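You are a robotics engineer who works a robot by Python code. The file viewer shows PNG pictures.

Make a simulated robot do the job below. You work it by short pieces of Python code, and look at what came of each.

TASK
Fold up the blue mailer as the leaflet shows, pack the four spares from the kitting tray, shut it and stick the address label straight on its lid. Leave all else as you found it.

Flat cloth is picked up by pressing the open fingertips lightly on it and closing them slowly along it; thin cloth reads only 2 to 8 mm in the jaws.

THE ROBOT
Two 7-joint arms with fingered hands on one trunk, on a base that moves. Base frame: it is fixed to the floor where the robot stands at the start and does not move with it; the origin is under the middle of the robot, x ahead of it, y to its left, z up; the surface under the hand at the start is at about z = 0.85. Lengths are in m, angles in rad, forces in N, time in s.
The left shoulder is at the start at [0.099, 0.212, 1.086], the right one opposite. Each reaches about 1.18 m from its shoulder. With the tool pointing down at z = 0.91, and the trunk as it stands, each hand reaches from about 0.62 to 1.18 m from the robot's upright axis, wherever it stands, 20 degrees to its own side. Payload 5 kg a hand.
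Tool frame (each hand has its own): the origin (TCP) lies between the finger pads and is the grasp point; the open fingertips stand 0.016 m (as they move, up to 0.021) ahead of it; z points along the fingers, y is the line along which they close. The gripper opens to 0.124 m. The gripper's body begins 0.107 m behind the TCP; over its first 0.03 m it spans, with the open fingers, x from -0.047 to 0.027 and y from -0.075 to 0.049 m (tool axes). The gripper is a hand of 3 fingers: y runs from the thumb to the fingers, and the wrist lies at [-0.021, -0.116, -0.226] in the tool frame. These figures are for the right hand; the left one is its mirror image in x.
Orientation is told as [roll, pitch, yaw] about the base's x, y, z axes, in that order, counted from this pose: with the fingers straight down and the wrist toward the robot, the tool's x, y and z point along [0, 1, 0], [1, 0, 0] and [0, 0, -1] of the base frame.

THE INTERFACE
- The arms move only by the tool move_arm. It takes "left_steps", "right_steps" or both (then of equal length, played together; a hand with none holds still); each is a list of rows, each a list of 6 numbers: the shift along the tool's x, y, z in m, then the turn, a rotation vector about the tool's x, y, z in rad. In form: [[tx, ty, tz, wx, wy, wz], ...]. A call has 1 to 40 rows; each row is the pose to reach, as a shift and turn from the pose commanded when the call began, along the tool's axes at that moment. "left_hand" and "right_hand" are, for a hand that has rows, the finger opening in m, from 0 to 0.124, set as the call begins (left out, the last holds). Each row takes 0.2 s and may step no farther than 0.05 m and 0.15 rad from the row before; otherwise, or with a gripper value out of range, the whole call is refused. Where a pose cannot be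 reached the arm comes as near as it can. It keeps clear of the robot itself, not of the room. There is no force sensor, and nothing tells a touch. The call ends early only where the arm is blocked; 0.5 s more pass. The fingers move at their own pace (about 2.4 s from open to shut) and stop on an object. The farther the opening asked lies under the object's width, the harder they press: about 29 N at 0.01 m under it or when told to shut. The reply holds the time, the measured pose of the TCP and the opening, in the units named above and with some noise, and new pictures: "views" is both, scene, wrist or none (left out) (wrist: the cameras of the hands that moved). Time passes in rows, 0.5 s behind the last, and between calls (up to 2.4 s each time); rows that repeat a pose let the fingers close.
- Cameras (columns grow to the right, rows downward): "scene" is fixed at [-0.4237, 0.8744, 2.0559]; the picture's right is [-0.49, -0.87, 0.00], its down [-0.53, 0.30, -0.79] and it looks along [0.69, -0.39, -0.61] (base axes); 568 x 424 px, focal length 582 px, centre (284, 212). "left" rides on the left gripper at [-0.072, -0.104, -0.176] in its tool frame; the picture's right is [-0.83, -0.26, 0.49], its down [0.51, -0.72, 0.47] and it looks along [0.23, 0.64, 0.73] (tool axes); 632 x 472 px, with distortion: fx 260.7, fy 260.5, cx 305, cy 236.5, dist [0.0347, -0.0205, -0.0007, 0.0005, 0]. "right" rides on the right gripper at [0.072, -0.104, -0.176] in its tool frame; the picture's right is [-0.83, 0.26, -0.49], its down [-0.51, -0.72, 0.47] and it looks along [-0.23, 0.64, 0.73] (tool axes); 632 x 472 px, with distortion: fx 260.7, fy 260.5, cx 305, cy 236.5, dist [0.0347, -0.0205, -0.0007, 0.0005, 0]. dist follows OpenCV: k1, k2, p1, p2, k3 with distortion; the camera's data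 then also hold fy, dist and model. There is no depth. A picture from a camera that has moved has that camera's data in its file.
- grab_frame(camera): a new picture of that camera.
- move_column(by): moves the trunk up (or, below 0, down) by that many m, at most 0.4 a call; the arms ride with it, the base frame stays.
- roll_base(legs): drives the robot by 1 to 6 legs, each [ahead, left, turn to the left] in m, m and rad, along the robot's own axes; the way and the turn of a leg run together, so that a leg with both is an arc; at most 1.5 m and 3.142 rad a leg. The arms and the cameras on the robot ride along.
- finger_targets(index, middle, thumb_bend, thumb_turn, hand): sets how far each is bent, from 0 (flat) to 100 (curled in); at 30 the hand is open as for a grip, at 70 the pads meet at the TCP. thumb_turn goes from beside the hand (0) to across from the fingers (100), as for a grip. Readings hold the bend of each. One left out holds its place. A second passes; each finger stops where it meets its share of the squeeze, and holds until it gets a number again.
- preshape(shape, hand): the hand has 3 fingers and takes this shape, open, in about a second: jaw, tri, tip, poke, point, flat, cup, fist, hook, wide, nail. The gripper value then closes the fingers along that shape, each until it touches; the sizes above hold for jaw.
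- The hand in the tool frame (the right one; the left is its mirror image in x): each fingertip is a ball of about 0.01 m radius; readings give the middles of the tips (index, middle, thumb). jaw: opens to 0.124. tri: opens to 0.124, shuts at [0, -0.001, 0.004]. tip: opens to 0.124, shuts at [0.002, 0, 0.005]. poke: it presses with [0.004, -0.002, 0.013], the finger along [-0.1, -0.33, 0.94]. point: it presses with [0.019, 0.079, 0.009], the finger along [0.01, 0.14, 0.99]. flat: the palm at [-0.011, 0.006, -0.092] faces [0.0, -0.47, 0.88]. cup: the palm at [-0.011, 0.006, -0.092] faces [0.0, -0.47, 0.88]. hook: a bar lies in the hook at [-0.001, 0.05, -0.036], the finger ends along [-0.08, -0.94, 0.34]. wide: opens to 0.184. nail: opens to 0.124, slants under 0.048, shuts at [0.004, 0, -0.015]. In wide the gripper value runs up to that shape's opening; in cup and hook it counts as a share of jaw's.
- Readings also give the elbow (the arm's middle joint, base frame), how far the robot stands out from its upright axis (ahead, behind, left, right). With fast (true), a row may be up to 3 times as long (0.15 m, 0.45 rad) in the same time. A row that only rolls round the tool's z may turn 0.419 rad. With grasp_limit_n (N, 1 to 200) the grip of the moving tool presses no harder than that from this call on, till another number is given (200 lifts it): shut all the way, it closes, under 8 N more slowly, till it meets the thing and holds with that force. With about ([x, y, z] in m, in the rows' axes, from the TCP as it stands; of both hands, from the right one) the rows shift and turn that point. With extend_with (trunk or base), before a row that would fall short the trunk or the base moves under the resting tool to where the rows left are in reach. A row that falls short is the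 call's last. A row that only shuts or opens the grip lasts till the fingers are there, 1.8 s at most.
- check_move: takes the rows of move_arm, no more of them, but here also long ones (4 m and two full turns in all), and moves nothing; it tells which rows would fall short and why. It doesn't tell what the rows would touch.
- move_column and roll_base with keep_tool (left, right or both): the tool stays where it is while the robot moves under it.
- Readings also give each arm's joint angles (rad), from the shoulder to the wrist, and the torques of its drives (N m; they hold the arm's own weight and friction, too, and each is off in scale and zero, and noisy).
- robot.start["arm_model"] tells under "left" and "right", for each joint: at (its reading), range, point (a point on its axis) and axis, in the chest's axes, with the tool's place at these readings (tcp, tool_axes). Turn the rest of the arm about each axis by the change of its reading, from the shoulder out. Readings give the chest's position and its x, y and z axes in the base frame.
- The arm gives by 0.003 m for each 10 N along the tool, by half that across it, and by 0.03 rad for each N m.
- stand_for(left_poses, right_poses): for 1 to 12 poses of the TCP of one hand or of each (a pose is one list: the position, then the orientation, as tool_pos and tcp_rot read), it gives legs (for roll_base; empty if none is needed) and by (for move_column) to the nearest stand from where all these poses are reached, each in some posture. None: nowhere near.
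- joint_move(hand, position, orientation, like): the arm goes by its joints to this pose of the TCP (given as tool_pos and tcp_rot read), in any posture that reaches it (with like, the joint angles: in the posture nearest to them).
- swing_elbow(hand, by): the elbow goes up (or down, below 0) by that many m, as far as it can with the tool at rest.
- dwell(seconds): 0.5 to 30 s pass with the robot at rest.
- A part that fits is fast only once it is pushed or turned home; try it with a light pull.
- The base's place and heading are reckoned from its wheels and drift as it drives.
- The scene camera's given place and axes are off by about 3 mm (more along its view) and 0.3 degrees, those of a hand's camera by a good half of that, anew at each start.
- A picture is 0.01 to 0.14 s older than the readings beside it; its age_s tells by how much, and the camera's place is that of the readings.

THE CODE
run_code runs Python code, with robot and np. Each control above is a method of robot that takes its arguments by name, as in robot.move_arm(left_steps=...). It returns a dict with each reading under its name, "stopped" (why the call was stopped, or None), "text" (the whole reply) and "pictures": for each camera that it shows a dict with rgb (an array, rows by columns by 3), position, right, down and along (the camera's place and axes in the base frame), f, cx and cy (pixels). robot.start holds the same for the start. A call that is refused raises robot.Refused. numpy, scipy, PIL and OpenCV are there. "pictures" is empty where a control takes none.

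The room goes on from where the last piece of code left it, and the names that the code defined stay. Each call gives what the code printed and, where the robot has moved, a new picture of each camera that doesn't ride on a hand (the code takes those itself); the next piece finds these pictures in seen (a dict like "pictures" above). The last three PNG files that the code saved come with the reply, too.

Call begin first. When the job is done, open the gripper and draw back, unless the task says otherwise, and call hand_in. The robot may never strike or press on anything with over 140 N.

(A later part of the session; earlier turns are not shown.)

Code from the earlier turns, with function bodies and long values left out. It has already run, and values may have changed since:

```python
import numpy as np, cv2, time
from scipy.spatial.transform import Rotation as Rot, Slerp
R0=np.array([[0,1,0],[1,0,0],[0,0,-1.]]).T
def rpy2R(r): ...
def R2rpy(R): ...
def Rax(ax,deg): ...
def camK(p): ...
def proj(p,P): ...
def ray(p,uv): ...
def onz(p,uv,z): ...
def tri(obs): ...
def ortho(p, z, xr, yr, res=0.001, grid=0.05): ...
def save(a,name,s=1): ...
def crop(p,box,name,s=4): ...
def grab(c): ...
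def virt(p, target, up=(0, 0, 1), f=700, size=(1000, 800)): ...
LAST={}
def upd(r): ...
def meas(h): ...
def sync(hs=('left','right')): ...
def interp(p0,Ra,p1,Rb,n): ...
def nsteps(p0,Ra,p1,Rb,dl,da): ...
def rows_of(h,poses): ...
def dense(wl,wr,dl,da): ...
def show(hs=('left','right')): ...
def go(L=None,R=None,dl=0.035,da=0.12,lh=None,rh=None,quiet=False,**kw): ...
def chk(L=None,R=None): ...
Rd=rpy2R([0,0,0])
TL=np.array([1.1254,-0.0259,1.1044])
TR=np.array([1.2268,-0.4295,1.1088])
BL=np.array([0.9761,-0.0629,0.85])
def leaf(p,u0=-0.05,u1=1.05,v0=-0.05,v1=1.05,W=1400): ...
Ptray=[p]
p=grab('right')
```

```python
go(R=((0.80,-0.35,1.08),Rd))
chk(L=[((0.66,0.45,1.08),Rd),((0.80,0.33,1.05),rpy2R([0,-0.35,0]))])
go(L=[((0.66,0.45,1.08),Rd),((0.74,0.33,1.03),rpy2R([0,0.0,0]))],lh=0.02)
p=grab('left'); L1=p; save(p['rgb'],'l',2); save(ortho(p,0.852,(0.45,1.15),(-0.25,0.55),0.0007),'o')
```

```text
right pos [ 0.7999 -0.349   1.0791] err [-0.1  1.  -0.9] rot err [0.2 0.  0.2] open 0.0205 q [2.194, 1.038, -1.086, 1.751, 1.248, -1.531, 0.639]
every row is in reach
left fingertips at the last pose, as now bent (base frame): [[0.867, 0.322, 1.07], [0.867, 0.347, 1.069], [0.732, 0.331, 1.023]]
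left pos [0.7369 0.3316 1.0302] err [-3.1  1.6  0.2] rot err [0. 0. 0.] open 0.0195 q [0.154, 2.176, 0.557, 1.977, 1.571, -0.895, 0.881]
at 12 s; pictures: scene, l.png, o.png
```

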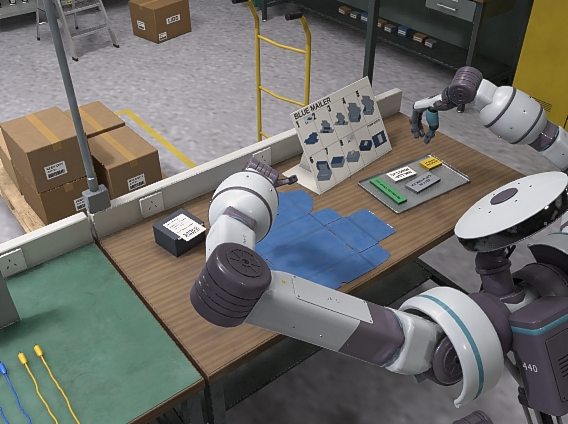

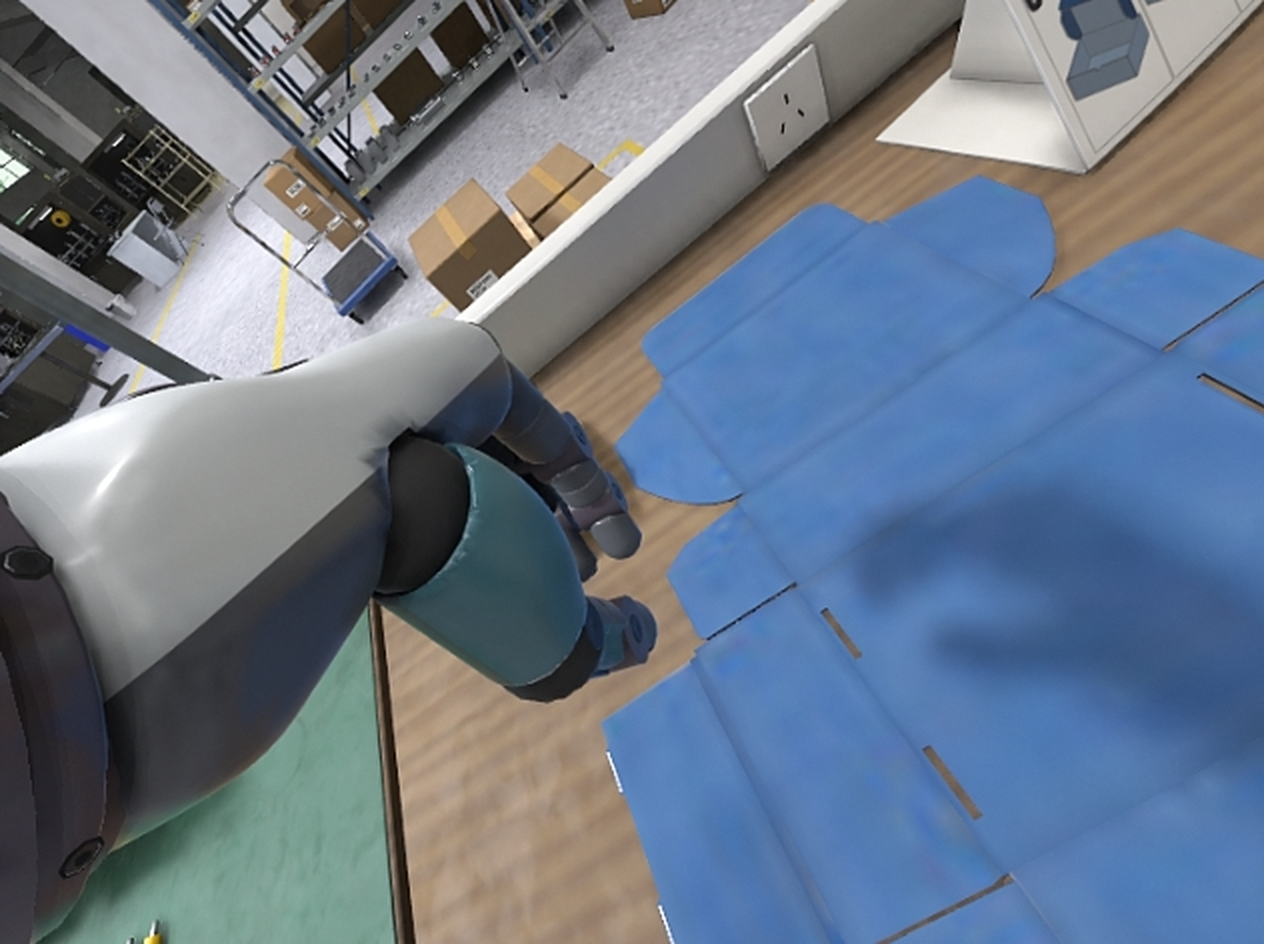

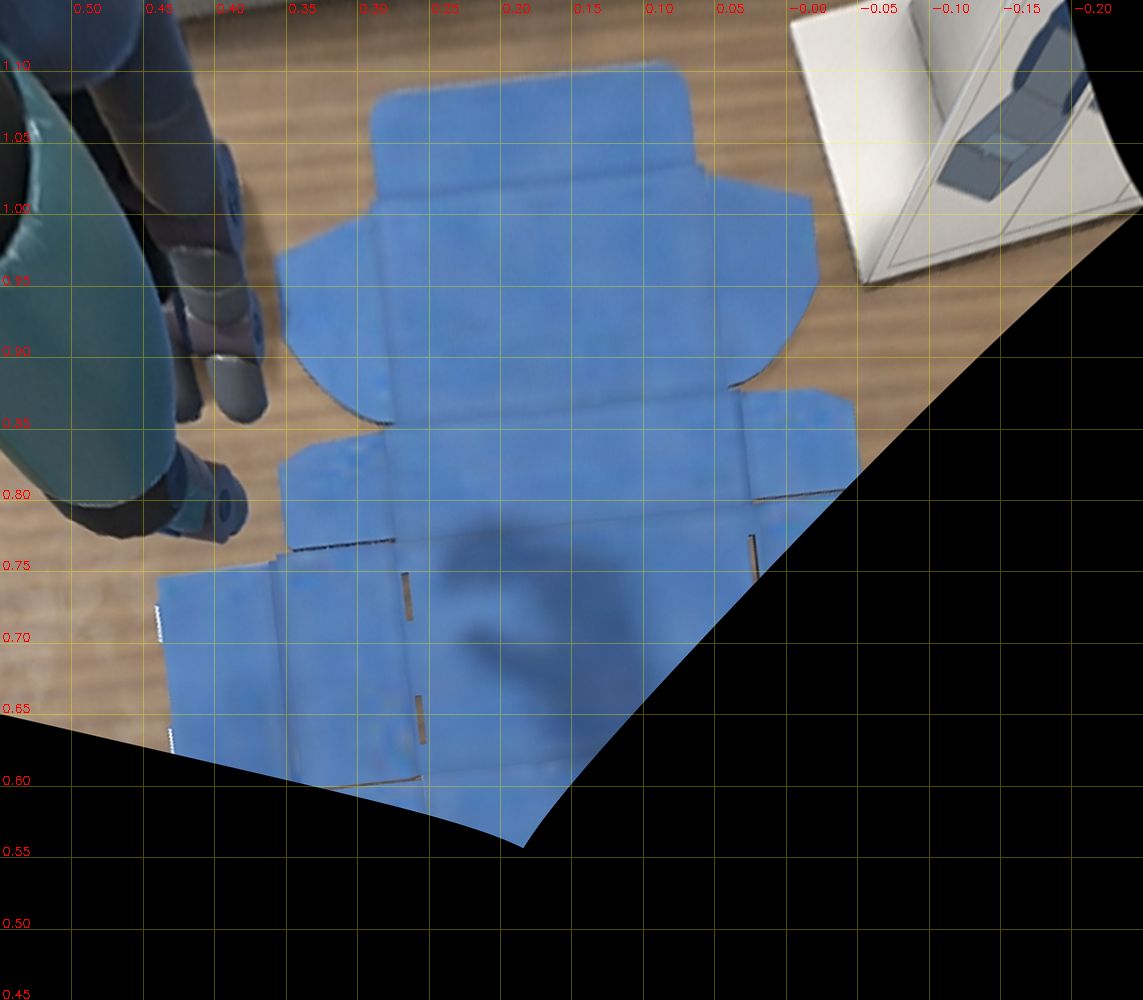

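```python
src = r'''
from scipy.optimize import least_squares
AM=robot.start['arm_model']
def chest():
    return np.array(LAST['chest position'],float), np.array(LAST['chest axes'],float).T
def fk(h,q,ch=None,full=False):
    m=AM[h]; R=np.eye(3); t=np.zeros(3); pts=[]; axs=[]
    for i in range(7):
        a=np.array(m['axis'][i]); a=a/np.linalg.norm(a); pt=np.array(m['point'][i])
        pts.append(R@pt+t); axs.append(R@a)
        Ri=Rot.from_rotvec(a*(q[i]-m['at'][i])).as_matrix()
        t=R@(pt-Ri@pt)+t; R=R@Ri
    p=R@np.array(m['tcp'])+t; Rt=R@np.array(m['tool_axes']).T
    c,C=ch if ch is not None else chest()
    if full: return c+C@p, C@Rt, np.array([c+C@x for x in pts]), np.array([C@a for a in axs])
    return c+C@p, C@Rt
def jac(h,q,ch=None):
    p,R,pts,axs=fk(h,q,ch,True)
    return np.vstack([np.cross(axs,p-pts).T,axs.T]),p,R
def ik(h,p,R,q0,ch=None,it=60,margin=0.03):
    lo=np.array(AM[h]['range'])[:,0]+margin; hi=np.array(AM[h]['range'])[:,1]-margin
    q=np.clip(np.array(q0,float),lo,hi)
    for k in range(it):
        J,pp,RR=jac(h,q,ch)
        e=np.r_[p-pp,0.3*Rot.from_matrix(R@RR.T).as_rotvec()]; J[3:]*=0.3
        if np.linalg.norm(e)<2e-4: break
        free=np.ones(7,bool)
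        for _ in range(3):
            Jf=J*free; dq=Jf.T@np.linalg.solve(Jf@Jf.T+1e-4*np.eye(6),e)
            bad=((q<=lo)&(dq<0))|((q>=hi)&(dq>0))
            if not bad.any(): break
            free&=~bad
        n=np.abs(dq).max()
        if n>0.4: dq*=0.4/n
        q=np.clip(q+dq,lo,hi)
    return q,np.linalg.norm(e)
def tips(h):
    p,R=meas(h); return np.array(LAST[h+'_fingertips'])@R.T+p
'''
open('h3.py','w').write(src); exec(src)
for h in ['left','right']:
    print(fk(h,LAST[h+'_joint angles'])[0],meas(h)[0])
print(LAST['chest position'],LAST['chest axes'],LAST['robot x, y, heading'])
ims=[]
for sh in ['nail','poke','point','flat','hook','tip']:
    r=upd(robot.preshape(shape=sh,hand='left'))
    print(sh,r['left_opening'],r['left_bend'],r['left_fingertips'])
    ims.append(grab('left')['rgb'][80:,0:450])
save(np.vstack([np.hstack(ims[:3]),np.hstack(ims[3:])]),'shapes')
```

```text
[0.7373 0.3305 1.03  ] [0.7369 0.3316 1.0302]
[ 0.8014 -0.3491  1.0792] [ 0.8005 -0.348   1.0789]
[0.0833, -0.0001, 1.0986] [[0.8078, -0.0002, -0.5894], [-0.0001, 1.0, -0.0004], [0.5894, 0.0004, 0.8078]] [0.0029, -0.0031, 0.001]
nail 0.1146 [31.0, 92.0, 34.0, 98.0] [[0.0002, 0.0676, 0.0042], [0.0124, -0.0047, -0.0536], [0.0002, -0.0714, 0.0015]]
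poke 0.0 [70.0, 90.0, 100.0, 94.0] [[-0.004, 0.0064, 0.0048], [0.0129, -0.0048, -0.0507], [-0.0141, 0.0005, -0.0472]]
point 0.0 [25.0, 98.0, 96.0, 59.0] [[-0.0194, 0.078, 0.0004], [0.0147, -0.0096, -0.066], [-0.0239, 0.0385, -0.0321]]
flat 0.0 [2.0, 5.0, 33.0, 10.0] [[-0.0161, 0.1149, -0.0243], [0.0146, 0.1236, -0.0172], [-0.0541, 0.068, -0.0586]]
hook 0.0401 [56.0, 47.0, 76.0, 14.0] [[-0.0123, 0.0438, -0.0182], [0.0142, 0.051, -0.0086], [-0.0615, 0.0604, -0.0529]]
tip 0.1177 [31.0, 91.0, 33.0, 93.0] [[-0.0019, 0.0698, 0.0034], [0.0135, -0.0038, -0.0523], [-0.0057, -0.0667, 0.0035]]
at 20 s; pictures: scene, shapes.png
```

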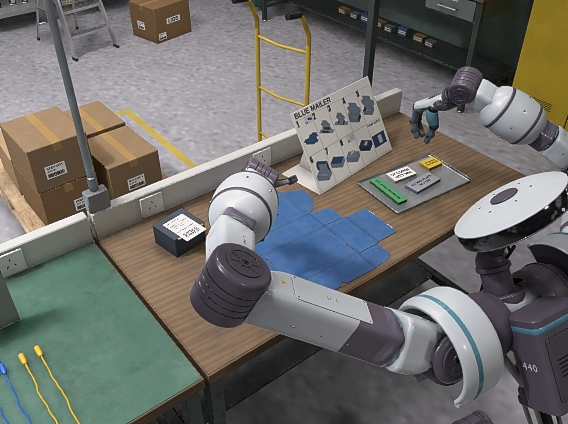

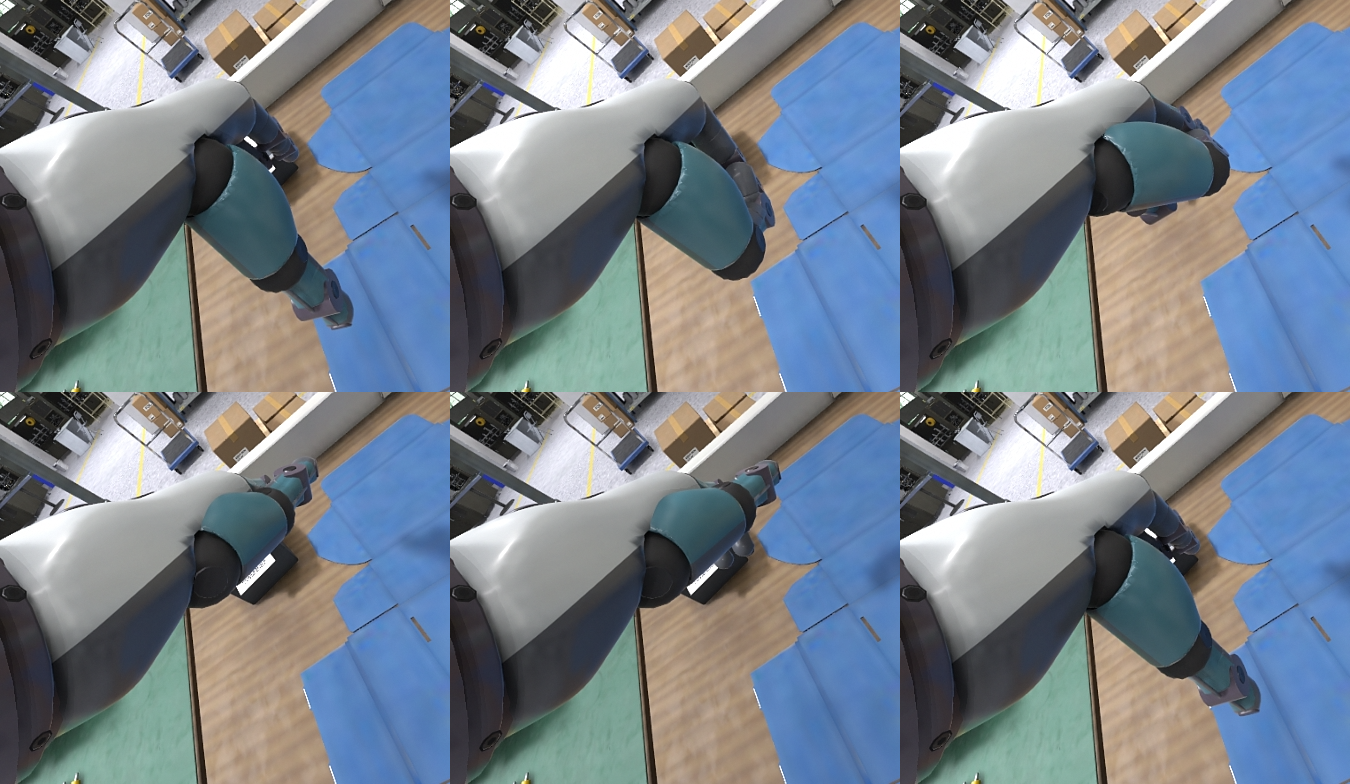

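```python
upd(robot.preshape(shape='jaw',hand='left'))
r=upd(robot.roll_base(legs=[[-0.095,0.06,0.11]])); print(r['text']); sync()
```

```text
t: 24.4
left_tool_pos: [0.6, 0.462, 1.0301]
left_tcp_rot: [0.0, 0.0, 0.107]
left_opening: 0.119
left_shape: jaw
left_bend: [30.0, 30.0, 33.0, 97.0]
left_fingertips: [[-0.0084, 0.0704, 0.0041], [0.0156, 0.0708, 0.0051], [-0.0003, -0.0733, 0.0025]]
left_joint angles: [0.155, 2.175, 0.557, 1.977, 1.569, -0.894, 0.881]
left_joint torques: [40.52, 19.18, 13.71, -10.34, -0.54, 0.54, -0.19]
left_elbow: [0.0928, 0.6744, 1.328]
right_tool_pos: [0.736, -0.2082, 1.0782]
right_tcp_rot: [0.001, 0.001, 0.11]
right_opening: 0.0205
right_shape: jaw
right_bend: [64.0, 64.0, 63.0, 100.0]
right_fingertips: [[0.0079, 0.0187, 0.0056], [-0.0149, 0.0199, 0.0051], [0.0003, -0.021, 0.0038]]
right_joint angles: [2.194, 1.037, -1.087, 1.751, 1.246, -1.532, 0.639]
right_joint torques: [37.31, 0.04, 17.3, 0.46, -0.51, 1.06, -0.29]
right_elbow: [0.3356, -0.51, 1.1062]
trunk travel left (down, up): [-0.275, 0.288]
robot x, y, heading: [-0.096, 0.0555, 0.105]
stands out: [0.871, 0.297, 0.691, 0.699]
chest position: [-0.0151, 0.0624, 1.0973]
chest axes: [[0.8024, 0.0874, -0.5904], [-0.108, 0.9942, 0.0004], [0.587, 0.0634, 0.8071]]
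at 24 s; pictures: scene
```

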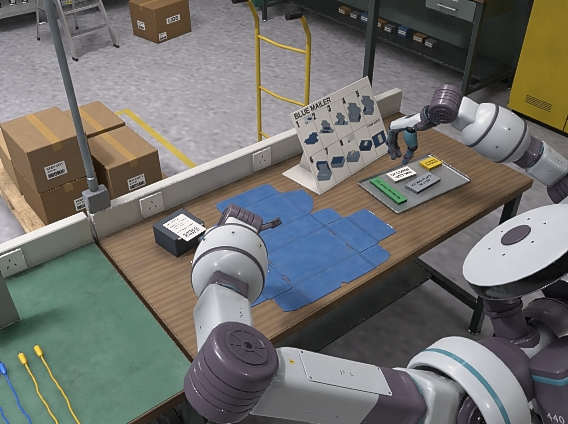

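```python
src = r'''
class Fr: pass
W=Fr(); W.o=np.array([0.703,0.139,0.85]); W.yaw=6.3
def WR(): return Rax('z',W.yaw)
def w2b(p): return np.asarray(p,float)@WR().T+W.o
def b2w(p): return (np.asarray(p,float)-W.o)@WR()
def ori(yaw=0,pitch=0,roll=0):
    # in W frame: pitch>0 lifts fingers toward tool +y; roll>0 swings fingers toward tool +x
    return WR()@Rax('z',yaw)@Rax('x',roll)@Rax('y',-pitch)@R0
def PW(p,R,tip=(0,0,0)):
    return (w2b(p)-R@np.array(tip,float),R)
def wtips(h): return b2w(tips(h))
def orthoW(p,z,ur,vr,res=0.0005,grid=0.05,poly=None):
    us=np.arange(ur[1],ur[0],-res); vs=np.arange(vr[1],vr[0],-res)
    X,Y=np.meshgrid(us,vs,indexing='ij')
    uv=proj(p,w2b(np.stack([X,Y,np.full_like(X,z)],-1))).astype(np.float32)
    im=np.ascontiguousarray(cv2.remap(p['rgb'],uv[...,0],uv[...,1],cv2.INTER_CUBIC))
    if grid:
        ov=im.copy()
        for x in np.arange(np.ceil(ur[0]/grid)*grid,ur[1],grid):
            r=int(round((ur[1]-x)/res)); cv2.line(ov,(0,r),(im.shape[1],r),(255,255,0),1)
            for a in(im,ov): cv2.putText(a,'%.2f'%x,(2,r-2),0,0.4,(255,0,0),1)
        for y in np.arange(np.ceil(vr[0]/grid)*grid,vr[1],grid):
            c=int(round((vr[1]-y)/res)); cv2.line(ov,(c,0),(c,im.shape[0]),(255,255,0),1)
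            for a in(im,ov): cv2.putText(a,'%.2f'%y,(c+2,12),0,0.4,(255,0,0),1)
        im=cv2.addWeighted(im,0.75,ov,0.25,0)
    return im
def onw(p,uv,z=0): return b2w(onz(p,uv,W.o[2]+z))
def triw(obs):
    X,e=tri(obs); return b2w(X),e
'''
open('h4.py','w').write(src); exec(src)
print(ori(0,30,0)[:,2],ori(0,0,30)[:,2])
a=PW([-0.10,0.20,0.10],ori(0,0)); b=PW([-0.10,-0.20,0.10],ori(0,0))
chk(L=a,R=b)
go(L=a,R=b,lh=0.03,rh=0.03)
L2=grab('left');R2=grab('right')
save(orthoW(L2,0.0015,(-0.22,0.42),(-0.33,0.33),0.0006),'ol');save(orthoW(R2,0.0015,(-0.22,0.42),(-0.33,0.33),0.0006),'or')
```

```text
[ 0.497   0.0549 -0.866 ] [-0.0549  0.497  -0.866 ]
every row is in reach
left fingertips at the last pose, as now bent (base frame): [[0.652, 0.327, 0.946], [0.649, 0.35, 0.945], [0.508, 0.319, 0.948]]
right fingertips at the last pose, as now bent (base frame): [[0.643, -0.06, 0.945], [0.647, -0.082, 0.945], [0.604, -0.072, 0.947]]
left pos [0.5803 0.3281 0.9492] err [-1.4  1.3 -0.8] rot err [ 0.1  0.  -0.2] open 0.0331 q [-0.01, 2.356, 0.635, 2.161, 1.302, -0.859, 1.377]
right pos [ 0.6243 -0.0691  0.9522] err [-1.3  1.7  2.2] rot err [-0.   0.1  0. ] open 0.0297 q [2.061, 1.002, -1.189, 2.155, 1.073, -1.539, 1.079]
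at 26 s; pictures: scene, ol.png, or.png
```

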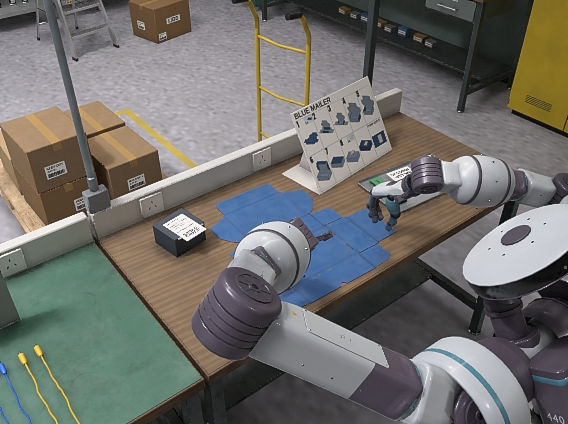

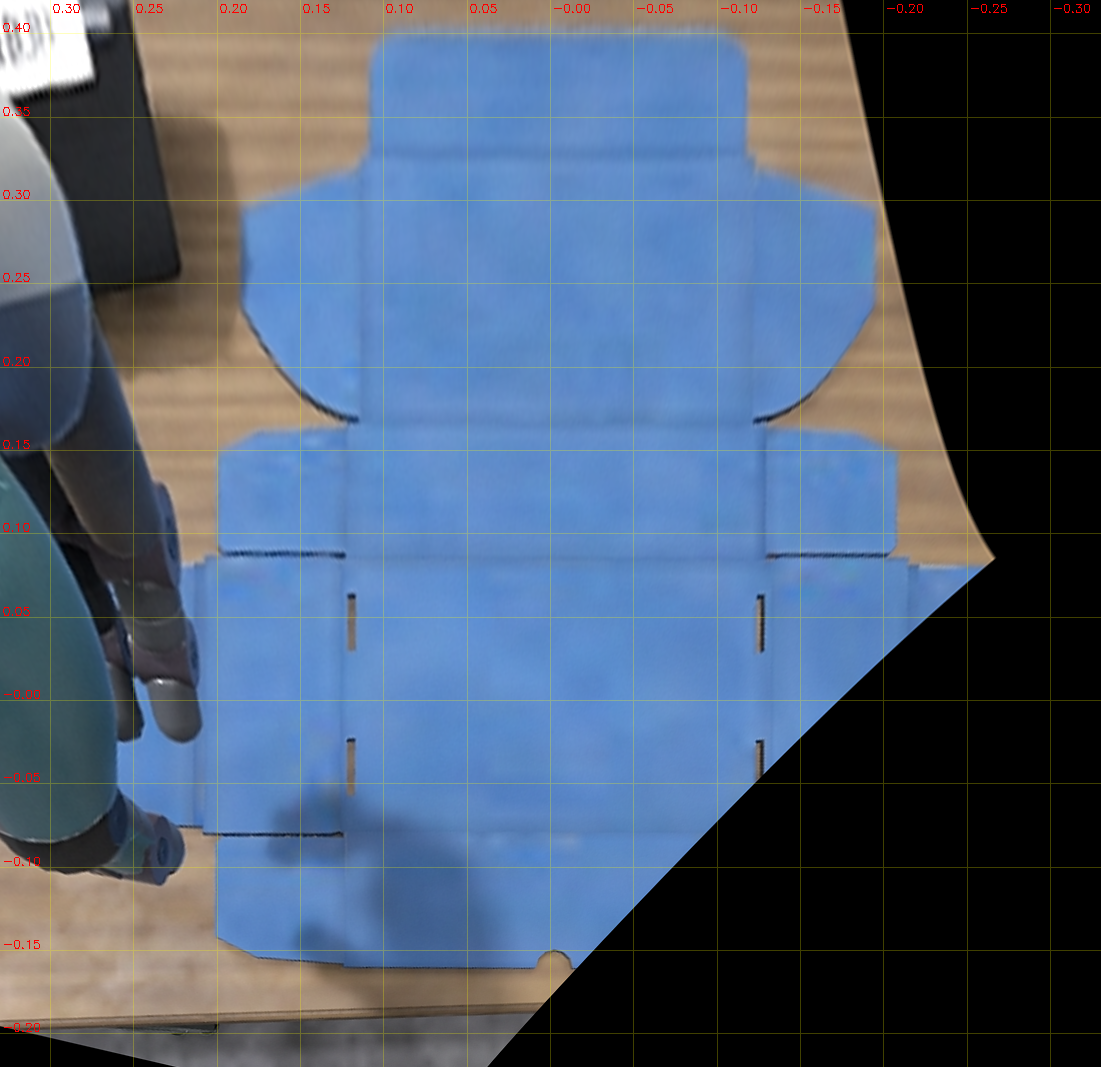

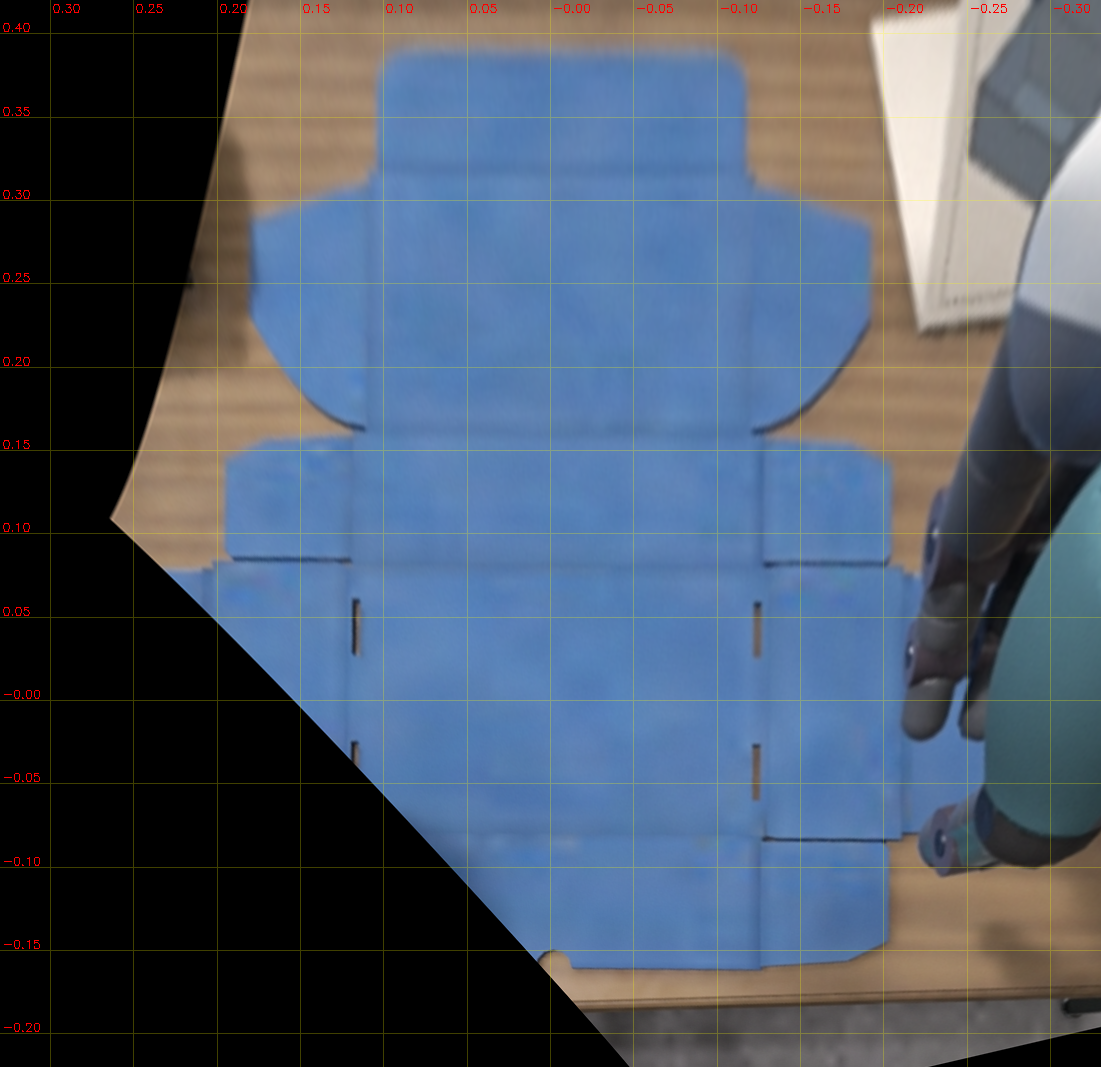

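```python
def snap(*cs):
    upd(robot.dwell(seconds=0.5))
    out=[]
    for c in cs:
        p=grab(c); p=dict(p); p['cam']=c; out.append(p)
    return out if len(out)>1 else out[0]
CAL={'left':[],'right':[]}
views=[([-0.10,0.20,0.10],0,0,0),([0.0,0.20,0.16],0,-15,0),([0.05,0.16,0.08],0,0,0),([-0.05,0.25,0.12],-35,0,0),([0.05,0.25,0.10],-60,0,0),([0.05,0.22,0.16],-30,-15,0),([0.02,0.20,0.14],20,0,10),([-0.08,0.22,0.2],0,0,0)]
for p_,y_,pi_,ro_ in views:
    a=PW(p_,ori(y_,pi_,ro_)); b=PW([p_[0],-p_[1],p_[2]],ori(-y_,pi_,-ro_))
    r=go(L=a,R=b,quiet=True)
    if r['stopped']: break
    l,rr=snap('left','right'); CAL['left'].append(l); CAL['right'].append(rr)
show()
print(len(CAL['left']))
ims=[orthoW(p,0.0015,(-0.22,0.42),(-0.33,0.33),0.002,grid=0) for p in CAL['left']+CAL['right']]
n=len(CAL['left'])
save(np.vstack([np.hstack(ims[i:i+4]) for i in range(0,len(ims)-3,4)]),'cal')
```

```text
left pos [0.5966 0.3493 1.0503] err [-2.7  0.4  0.3] rot err [-0.1 -0.1 -0.1] open 0.0308 q [-0.22, 2.168, 1.148, 2.042, 1.435, -1.227, 1.086]
right pos [ 0.6457 -0.0874  1.0521] err [-1.9  1.1  2.1] rot err [ 0.  -0.2  0. ] open 0.0301 q [2.29, 0.988, -1.218, 2.035, 1.243, -1.587, 0.988]
8
at 45 s; pictures: scene, cal.png
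```

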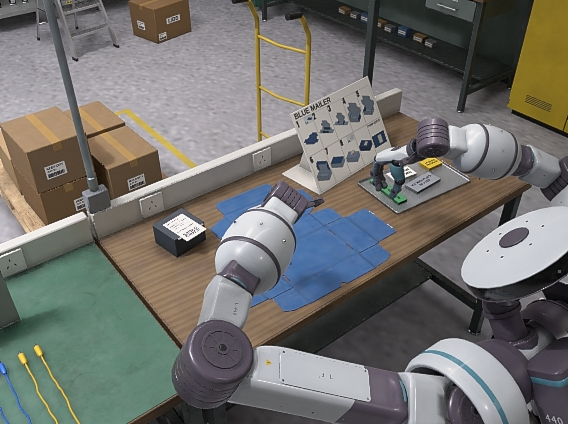

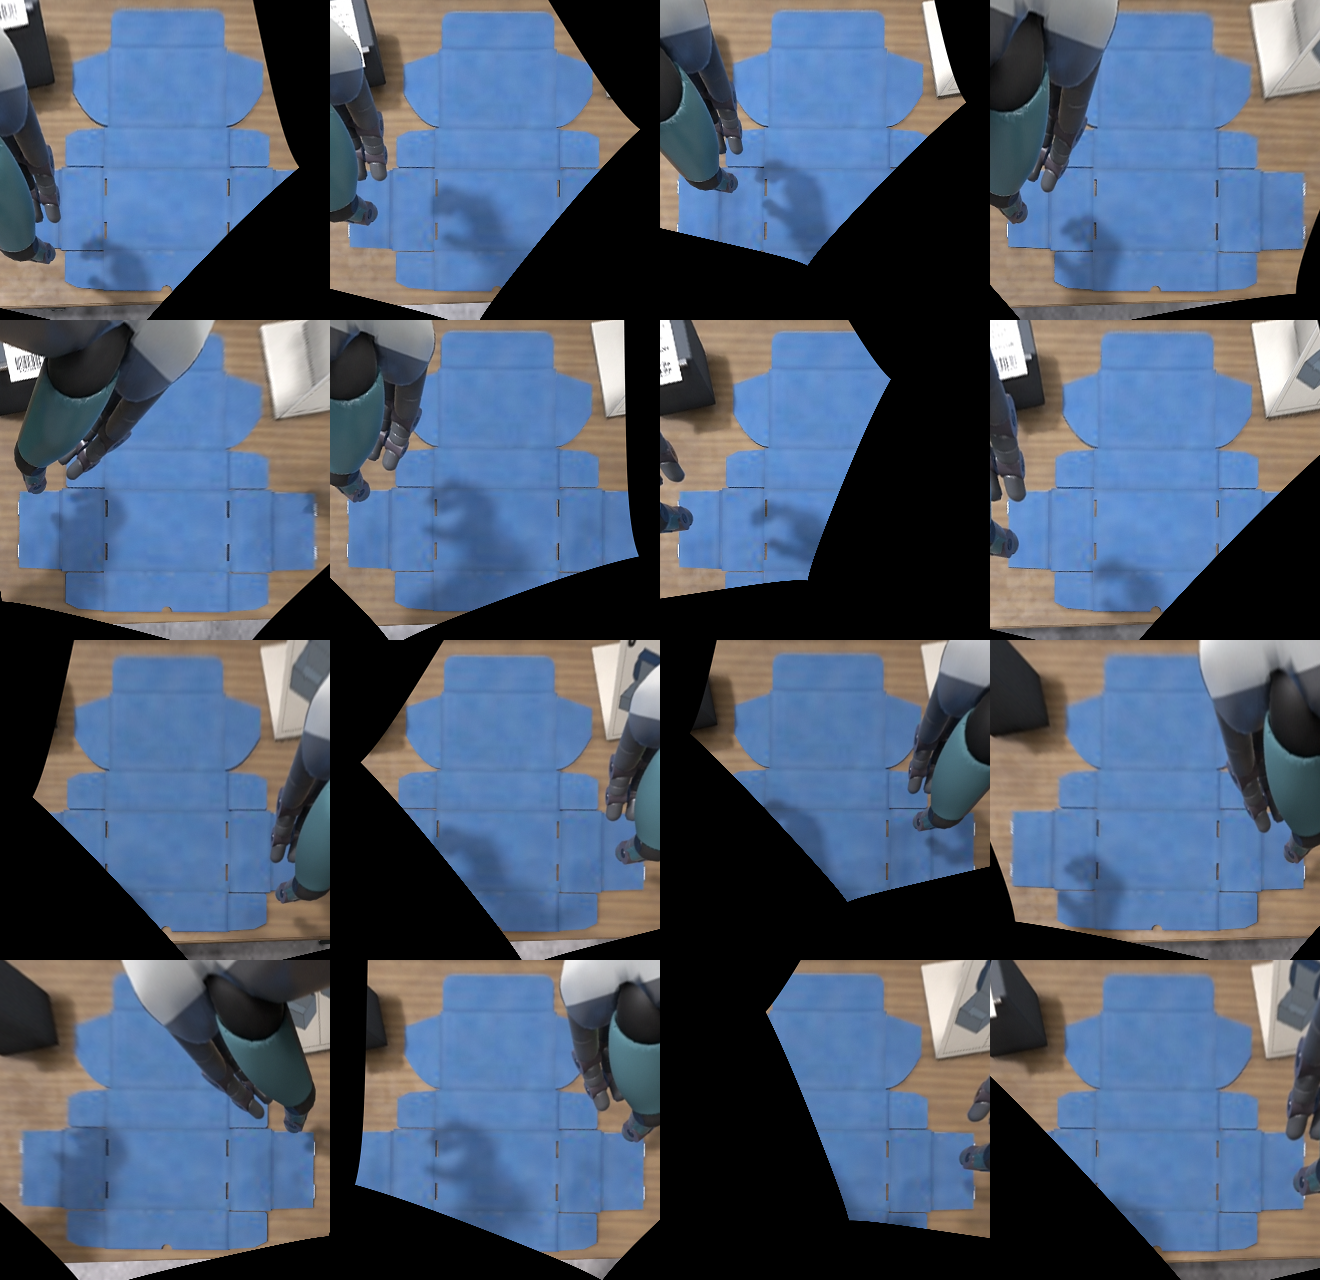

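```python
def blue(im):
    a=im.astype(np.float32); return (a[...,2]-a[...,0])/(a.sum(-1)+30)
feat=[(0.39,0.10),(0.39,-0.105),(0.32,0.112),(0.32,-0.118),(0.292,0.182),(0.292,-0.188),(0.165,0.135),(0.165,-0.14),(0.15,0.195),(0.15,-0.2),(0.085,0.203),(0.085,-0.205),(0.08,0.29),(0.08,-0.295),(-0.078,0.29),(-0.078,-0.295),(-0.082,0.203),(-0.082,-0.205),(-0.148,0.195),(-0.148,-0.2),(-0.155,-0.002),(0.045,0.118),(0.045,-0.125),(-0.04,0.118),(-0.04,-0.125)]
allv=CAL['left']+CAL['right']
res=0.0005
def patch(p,c,hw):
    return orthoW(p,0.0015,(c[0]-hw,c[0]+hw),(c[1]-hw,c[1]+hw),res,grid=0)
obs=[]
for fi,c in enumerate(feat):
    best=None
    for ref in [5,13,1,9]:
        T=patch(allv[ref],c,0.02)
        if (T.sum(-1)==0).any(): continue
        T=blue(T); got=[]
        for vi,p in enumerate(allv):
            I=patch(p,c,0.034)
            if (I.sum(-1)==0).mean()>0.02: continue
            m=cv2.matchTemplate(blue(I),T,cv2.TM_CCOEFF_NORMED); _,mx,_,loc=cv2.minMaxLoc(m)
            if mx<(0.95 if fi<21 else 0.8): continue
            du=-(loc[1]-(m.shape[0]-1)/2)*res; dv=-(loc[0]-(m.shape[1]-1)/2)*res
            got.append((vi,fi,proj(p,w2b([c[0]+du,c[1]+dv,0.0015]))))
        if best is None or len(got)>len(best): best=got
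    if best and len(best)>=3: obs+=best
print(len(obs),[sum(1 for o in obs if o[1]==f) for f in range(len(feat))])
def corr(p,x):
    K,d,Rc,c=camK(p); q=dict(p); Rn=Rot.from_rotvec(x[:3]).as_matrix()@Rc
    q['right'],q['down'],q['along']=Rn; q['position']=c+Rc.T@x[3:6]; return q
nf=len(feat)
def resid(x):
    cams=[corr(corr(p,x[0:6] if i<8 else x[6:12]),x[13+2*nf+6*i:13+2*nf+6*i+6]) for i,p in enumerate(allv)]
    P=w2b(np.c_[x[13:13+2*nf].reshape(-1,2),np.full(nf,x[12])])
    pr=[proj(c,P) for c in cams]
    r=np.concatenate([pr[vi][fi]-uv for vi,fi,uv in obs])/0.4
    pv=x[13+2*nf:].reshape(-1,6)
    return np.r_[r,x[0:3]/0.004,x[3:6]/0.003,x[6:9]/0.004,x[9:12]/0.003,(x[13:13+2*nf]-np.array(feat).ravel())/0.05,(pv[:,:3]/0.001).ravel(),(pv[:,3:]/0.0005).ravel()]
x0=np.r_[np.zeros(12),0.0015,np.array(feat).ravel(),np.zeros(6*16)]
print('before',np.sqrt(np.mean(resid(x0)[:2*len(obs)]**2))*0.4)
s=least_squares(resid,x0,loss='soft_l1',x_scale=0.001,max_nfev=30)
print('after',np.sqrt(np.mean(s.fun[:2*len(obs)]**2))*0.4, s.x[:6],s.x[6:12],s.x[12])
print(s.x[13+2*nf:].reshape(-1,6).std(0))
```

```text
220 [12, 12, 13, 14, 10, 10, 13, 13, 9, 10, 9, 10, 0, 0, 6, 6, 9, 9, 5, 5, 0, 12, 13, 10, 10]
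before 1.3746357061773542
after 0.4056059697686917 [ 0.0005  0.0028 -0.0014  0.0011  0.0002  0.0013] [-0.0008 -0.0003 -0.     -0.0004 -0.0016 -0.0022] 0.0014489016187271332
[0.0008 0.0006 0.0005 0.0005 0.0005 0.0004]
at 45 s; pictures: none, as the robot has not moved
```

```python
XC={'left':s.x[:6].copy(),'right':s.x[6:12].copy(),'scene':np.zeros(6)}
BA=s
def snap(*cs,wait=True):
    if wait: upd(robot.dwell(seconds=0.5))
    out=[]
    for c in cs:
        p=corr(dict(grab(c)),XC[c]); p['cam']=c; out.append(p)
    return out if len(out)>1 else out[0]
cams=[corr(corr(p,s.x[0:6] if i<8 else s.x[6:12]),s.x[13+2*nf+6*i:13+2*nf+6*i+6]) for i,p in enumerate(allv)]
st=np.array([orthoW(p,0.0015,(-0.22,0.42),(-0.33,0.33),0.0005,grid=0) for p in cams[:8]+cams[11:14]]).astype(np.float32)
st[st.sum(-1)==0]=np.nan
med=np.nan_to_num(np.nanmedian(st,0)).astype(np.uint8)
save(med,'med')
g=med.astype(float).mean(-1)
def prof(line,coord):
    from scipy.signal import find_peaks
    from scipy.ndimage import gaussian_filter1d as gf
    d=gf(line,12)-gf(line,1.5); pk,_=find_peaks(d,height=0.8,distance=8); return [(round(coord[i],4),round(d[i],1)) for i in pk]
us=np.arange(0.42,-0.22,-0.0005); vs=np.arange(0.33,-0.33,-0.0005)
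b=blue(med)
def edges(line,coord): 
    t=line>0.05; return [round(coord[i],4) for i in np.where(t[1:]!=t[:-1])[0]]
for v in (0.08,-0.08): 
    j=int((0.33-v)/0.0005); print('v',v,edges(b[:,j],us),prof(g[:,j-30:j+30].mean(1),us))
for u in (-0.12,0.0,0.045,0.12,0.26,0.36):
    i=int((0.42-u)/0.0005); print('u',u,edges(b[i],vs),prof(g[i-15:i+15].mean(0),vs))
for v in (0.16,0.25,0.119,-0.124):
    j=int((0.33-v)/0.0005); print('v',v,edges(b[:,j],us))
```

```text
code13:13: RuntimeWarning: All-NaN slice encountered
  med=np.nan_to_num(np.nanmedian(st,0)).astype(np.uint8)
v 0.08 [np.float64(0.397), np.float64(-0.16)] [(np.float64(0.4015), np.float64(2.8)), (np.float64(0.391), np.float64(1.8)), (np.float64(0.3665), np.float64(1.5)), (np.float64(0.3235), np.float64(5.0)), (np.float64(0.237), np.float64(1.0)), (np.float64(0.193), np.float64(1.6)), (np.float64(0.165), np.float64(5.0)), (np.float64(0.113), np.float64(1.5)), (np.float64(0.0835), np.float64(5.1)), (np.float64(0.042), np.float64(4.1)), (np.float64(0.005), np.float64(2.0)), (np.float64(-0.0545), np.float64(0.9)), (np.float64(-0.073), np.float64(1.8)), (np.float64(-0.078), np.float64(1.5)), (np.float64(-0.0915), np.float64(2.0)), (np.float64(-0.1015), np.float64(0.9)), (np.float64(-0.161), np.float64(17.0)), (np.float64(-0.184), np.float64(20.3)), (np.float64(-0.1965), np.float64(3.3)), (np.float64(-0.207), np.float64(1.4))]
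v -0.08 [np.float64(0.396), np.float64(-0.1615)] [(np.float64(0.4005), np.float64(6.4)), (np.float64(0.3845), np.float64(1.5)), (np.float64(0.349), np.float64(1.7)), (np.float64(0.323), np.float64(5.5)), (np.float64(0.306), np.float64(1.6)), (np.float64(0.226), np.float64(0.9)), (np.float64(0.1905), np.float64(1.2)), (np.float64(0.1625), np.float64(5.1)), (np.float64(0.082), np.float64(5.5)), (np.float64(-0.0175), np.float64(1.0)), (np.float64(-0.0795), np.float64(3.7)), (np.float64(-0.1035), np.float64(2.2)), (np.float64(-0.1305), np.float64(0.9)), (np.float64(-0.1635), np.float64(7.7)), (np.float64(-0.179), np.float64(9.6)), (np.float64(-0.194), np.float64(4.7)), (np.float64(-0.212), np.float64(4.8))]
u -0.12 [np.float64(0.2015), np.float64(-0.2015)] [(np.float64(0.2965), np.float64(1.1)), (np.float64(0.271), np.float64(1.6)), (np.float64(0.2455), np.float64(1.4)), (np.float64(0.218), np.float64(0.8)), (np.float64(0.2015), np.float64(3.5)), (np.float64(0.1785), np.float64(1.1)), (np.float64(0.17), np.float64(1.2)), (np.float64(0.1245), np.float64(3.8)), (np.float64(0.1025), np.float64(1.6)), (np.float64(0.0965), np.float64(1.9)), (np.float64(-0.0105), np.float64(1.3)), (np.float64(-0.0885), np.float64(1.1)), (np.float64(-0.123), np.float64(9.6)), (np.float64(-0.1435), np.float64(1.2)), (np.float64(-0.203), np.float64(20.6)), (np.float64(-0.2605), np.float64(0.9)), (np.float64(-0.286), np.float64(2.1)), (np.float64(-0.312), np.float64(1.2)), (np.float64(-0.3285), np.float64(1.8))]
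u 0.0 [np.float64(0.293), np.float64(-0.295)] [(np.float64(0.308), np.float64(5.0)), (np.float64(0.2945), np.float64(3.2)), (np.float64(0.2905), np.float64(2.0)), (np.float64(0.249), np.float64(1.6)), (np.float64(0.2395), np.float64(1.4)), (np.float64(0.2125), np.float64(7.9)), (np.float64(0.1785), np.float64(1.3)), (np.float64(0.1435), np.float64(1.0)), (np.float64(0.1275), np.float64(4.0)), (np.float64(0.1105), np.float64(3.2)), (np.float64(0.074), np.float64(1.4)), (np.float64(-0.1075), np.float64(1.0)), (np.float64(-0.129), np.float64(4.2)), (np.float64(-0.1835), np.float64(1.2)), (np.float64(-0.2105), np.float64(7.1)), (np.float64(-0.27), np.float64(1.0)), (np.float64(-0.281), np.float64(0.9)), (np.float64(-0.298), np.float64(4.7))]
u 0.045 [np.float64(0.294), np.float64(0.122), np.float64(0.118), np.float64(-0.121), np.float64(-0.1225), np.float64(-0.123), np.float64(-0.1235), np.float64(-0.296)] [(np.float64(0.315), np.float64(1.3)), (np.float64(0.297), np.float64(9.2)), (np.float64(0.2915), np.float64(5.8)), (np.float64(0.2395), np.float64(1.2)), (np.float64(0.212), np.float64(8.5)), (np.float64(0.1775), np.float64(1.3)), (np.float64(0.1435), np.float64(1.0)), (np.float64(0.1205), np.float64(21.2)), (np.float64(0.1015), np.float64(1.7)), (np.float64(0.082), np.float64(2.1)), (np.float64(-0.124), np.float64(38.9)), (np.float64(-0.184), np.float64(1.3)), (np.float64(-0.211), np.float64(6.0)), (np.float64(-0.2895), np.float64(11.8)), (np.float64(-0.3015), np.float64(13.4)), (np.float64(-0.315), np.float64(1.1))]
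u 0.12 [np.float64(0.271), np.float64(0.2705), np.float64(0.263), np.float64(0.2), np.float64(-0.2035)] [(np.float64(0.321), np.float64(1.3)), (np.float64(0.2905), np.float64(1.3)), (np.float64(0.2725), np.float64(3.6)), (np.float64(0.265), np.float64(13.1)), (np.float64(0.204), np.float64(1.1)), (np.float64(0.1985), np.float64(3.0)), (np.float64(0.1685), np.float64(2.8)), (np.float64(0.1525), np.float64(0.8)), (np.float64(0.123), np.float64(4.0)), (np.float64(0.102), np.float64(0.8)), (np.float64(0.0775), np.float64(1.2)), (np.float64(-0.0375), np.float64(0.8)), (np.float64(-0.125), np.float64(9.1)), (np.float64(-0.147), np.float64(0.8)), (np.float64(-0.1715), np.float64(1.1)), (np.float64(-0.1895), np.float64(0.9)), (np.float64(-0.206), np.float64(5.7)), (np.float64(-0.2515), np.float64(1.2)), (np.float64(-0.2555), np.float64(1.0)), (np.float64(-0.26), np.float64(1.0)), (np.float64(-0.275), np.float64(6.3)), (np.float64(-0.283), np.float64(4.8))]
u 0.26 [np.float64(0.3225), np.float64(0.321), np.float64(0.2895), np.float64(0.283), np.float64(0.27), np.float64(0.2695), np.float64(0.186), np.float64(-0.1905), np.float64(-0.2565), np.float64(-0.2575), np.float64(-0.262), np.float64(-0.264)] [(np.float64(0.2905), np.float64(2.1)), (np.float64(0.2765), np.float64(2.5)), (np.float64(0.224), np.float64(14.2)), (np.float64(0.184), np.float64(8.1)), (np.float64(0.1535), np.float64(1.2)), (np.float64(0.112), np.float64(4.0)), (np.float64(0.078), np.float64(0.9)), (np.float64(0.0555), np.float64(0.9)), (np.float64(-0.0805), np.float64(1.0)), (np.float64(-0.1205), np.float64(3.2)), (np.float64(-0.212), np.float64(41.0)), (np.float64(-0.257), np.float64(21.2)), (np.float64(-0.2645), np.float64(10.5)), (np.float64(-0.309), np.float64(11.1))]
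u 0.36 [np.float64(0.3295), np.float64(0.3045), np.float64(0.278), np.float64(0.1095), np.float64(-0.115), np.float64(-0.328)] [(np.float64(0.316), np.float64(3.9)), (np.float64(0.2975), np.float64(4.3)), (np.float64(0.2935), np.float64(1.2)), (np.float64(0.289), np.float64(1.7)), (np.float64(0.2755), np.float64(3.6)), (np.float64(0.2615), np.float64(2.8)), (np.float64(0.247), np.float64(15.1)), (np.float64(0.1505), np.float64(0.8)), (np.float64(0.108), np.float64(1.5)), (np.float64(0.084), np.float64(1.8)), (np.float64(-0.072), np.float64(0.9)), (np.float64(-0.113), np.float64(3.9)), (np.float64(-0.1955), np.float64(33.8)), (np.float64(-0.2265), np.float64(15.5)), (np.float64(-0.2565), np.float64(59.9)), (np.float64(-0.273), np.float64(2.8)), (np.float64(-0.285), np.float64(6.6)), (np.float64(-0.2965), np.float64(2.5)), (np.float64(-0.312), np.float64(1.3))]
v 0.16 [np.float64(0.3005), np.float64(0.194), np.float64(0.1595), np.float64(-0.1555)]
v 0.25 [np.float64(0.3685), np.float64(0.368), np.float64(0.367), np.float64(0.366), np.float64(0.312), np.float64(0.3105), np.float64(0.309), np.float64(0.3075), np.float64(0.3055), np.float64(0.304), np.float64(0.163), np.float64(0.1475), np.float64(0.146), np.float64(0.141), np.float64(0.081), np.float64(-0.0745)]
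v 0.119 [np.float64(0.3145), np.float64(0.06), np.float64(0.03), np.float64(-0.026), np.float64(-0.057), np.float64(-0.16)]
v -0.124 [np.float64(0.3135), np.float64(0.0525), np.float64(0.052), np.float64(-0.161)]
at 45 s; pictures: med.png
```

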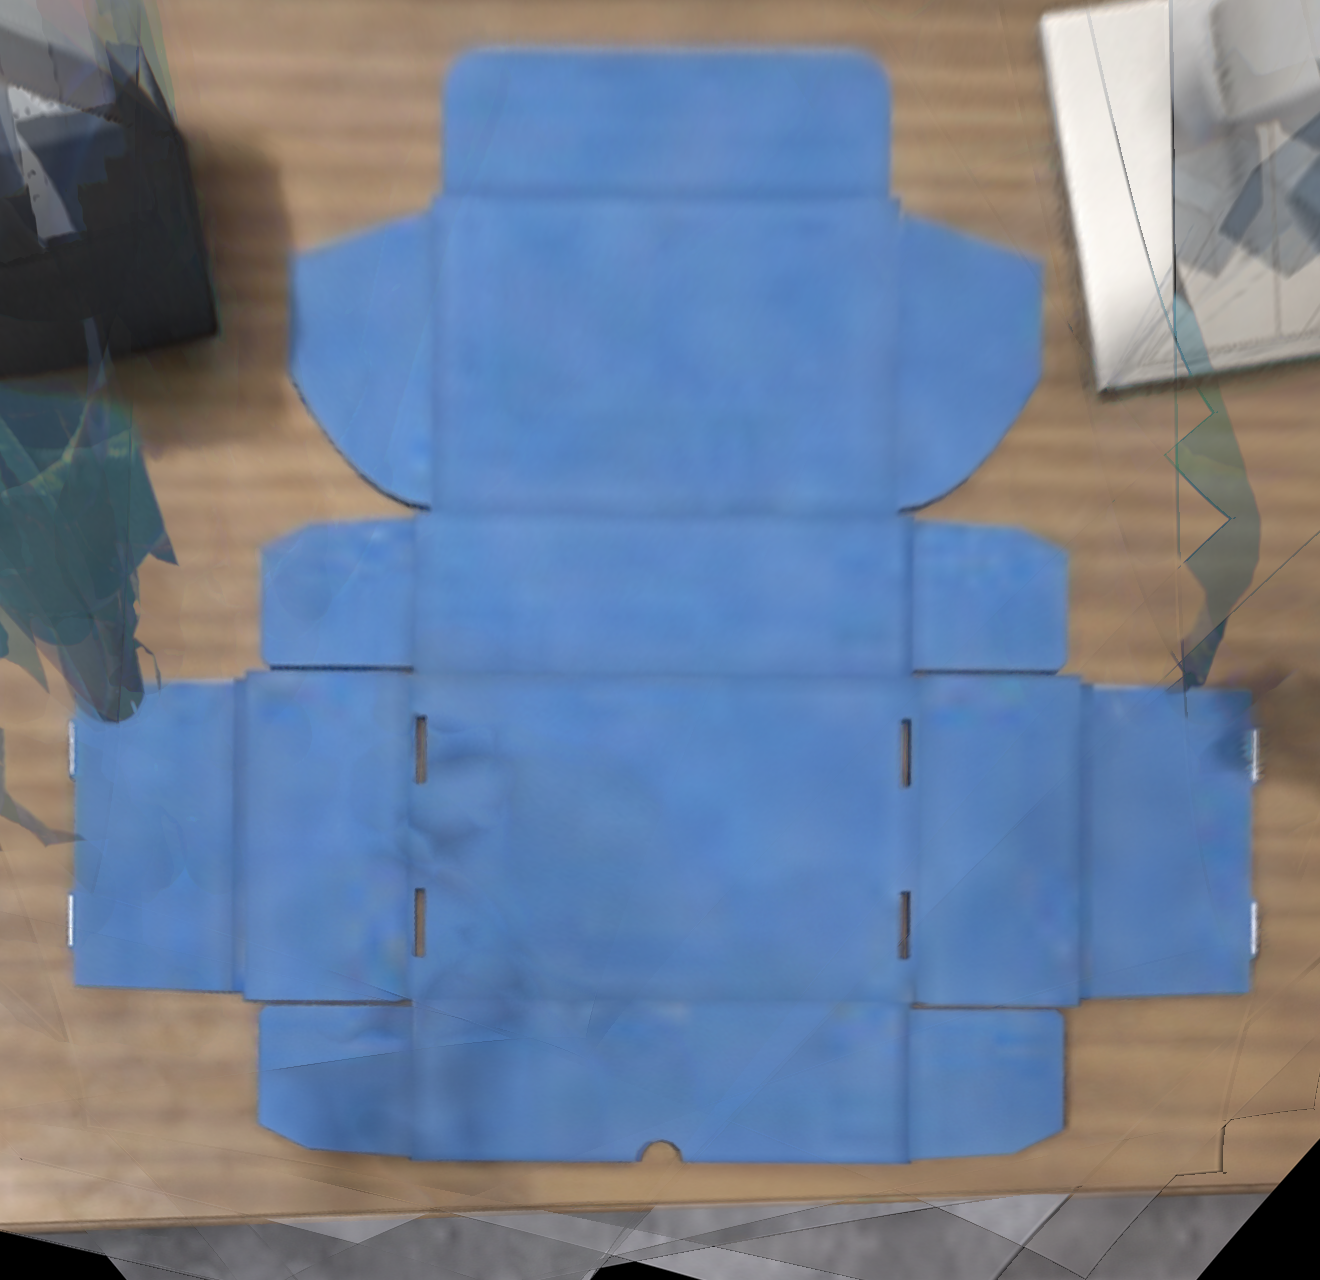

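```python
W.o=w2b([0.0018,-0.0012,0]); W.yaw=5.9; print(W.o)
upd(robot.preshape(shape='nail',hand='right'))
go(L=PW([-0.02,0.17,0.07],ori(-75,15)),R=PW([0.0,0.0,0.12],ori(0,0)),rh=0.04)
p=snap('left'); print(LAST['right_bend'],LAST['right_fingertips'],LAST['right_opening'])
save(p['rgb'],'l',2)
v=virt(p,meas('right')[0]+[0,0,0.03],f=1200); save(v['rgb'],'v')
```

```text
[0.7049 0.138  0.85  ]
left pos [0.6664 0.3057 0.9204] err [-1.2  0.7  0.4] rot err [ 0.   0.2 -0.1] open 0.0308 q [-0.84, 2.173, 1.48, 1.644, 2.286, -0.88, -0.89]
right pos [0.7045 0.1397 0.9718] err [-0.4  1.7  1.8] rot err [-0.2  0.2 -0.1] open 0.0398 q [2.22, 0.529, -1.358, 1.789, 1.021, -1.569, 1.208]
[68.0, 93.0, 50.0, 100.0] [[0.0046, 0.0301, -0.0152], [-0.0132, -0.0038, -0.0574], [0.0028, -0.0307, -0.0166]] 0.0398
at 50 s; pictures: scene, l.png, v.png
```

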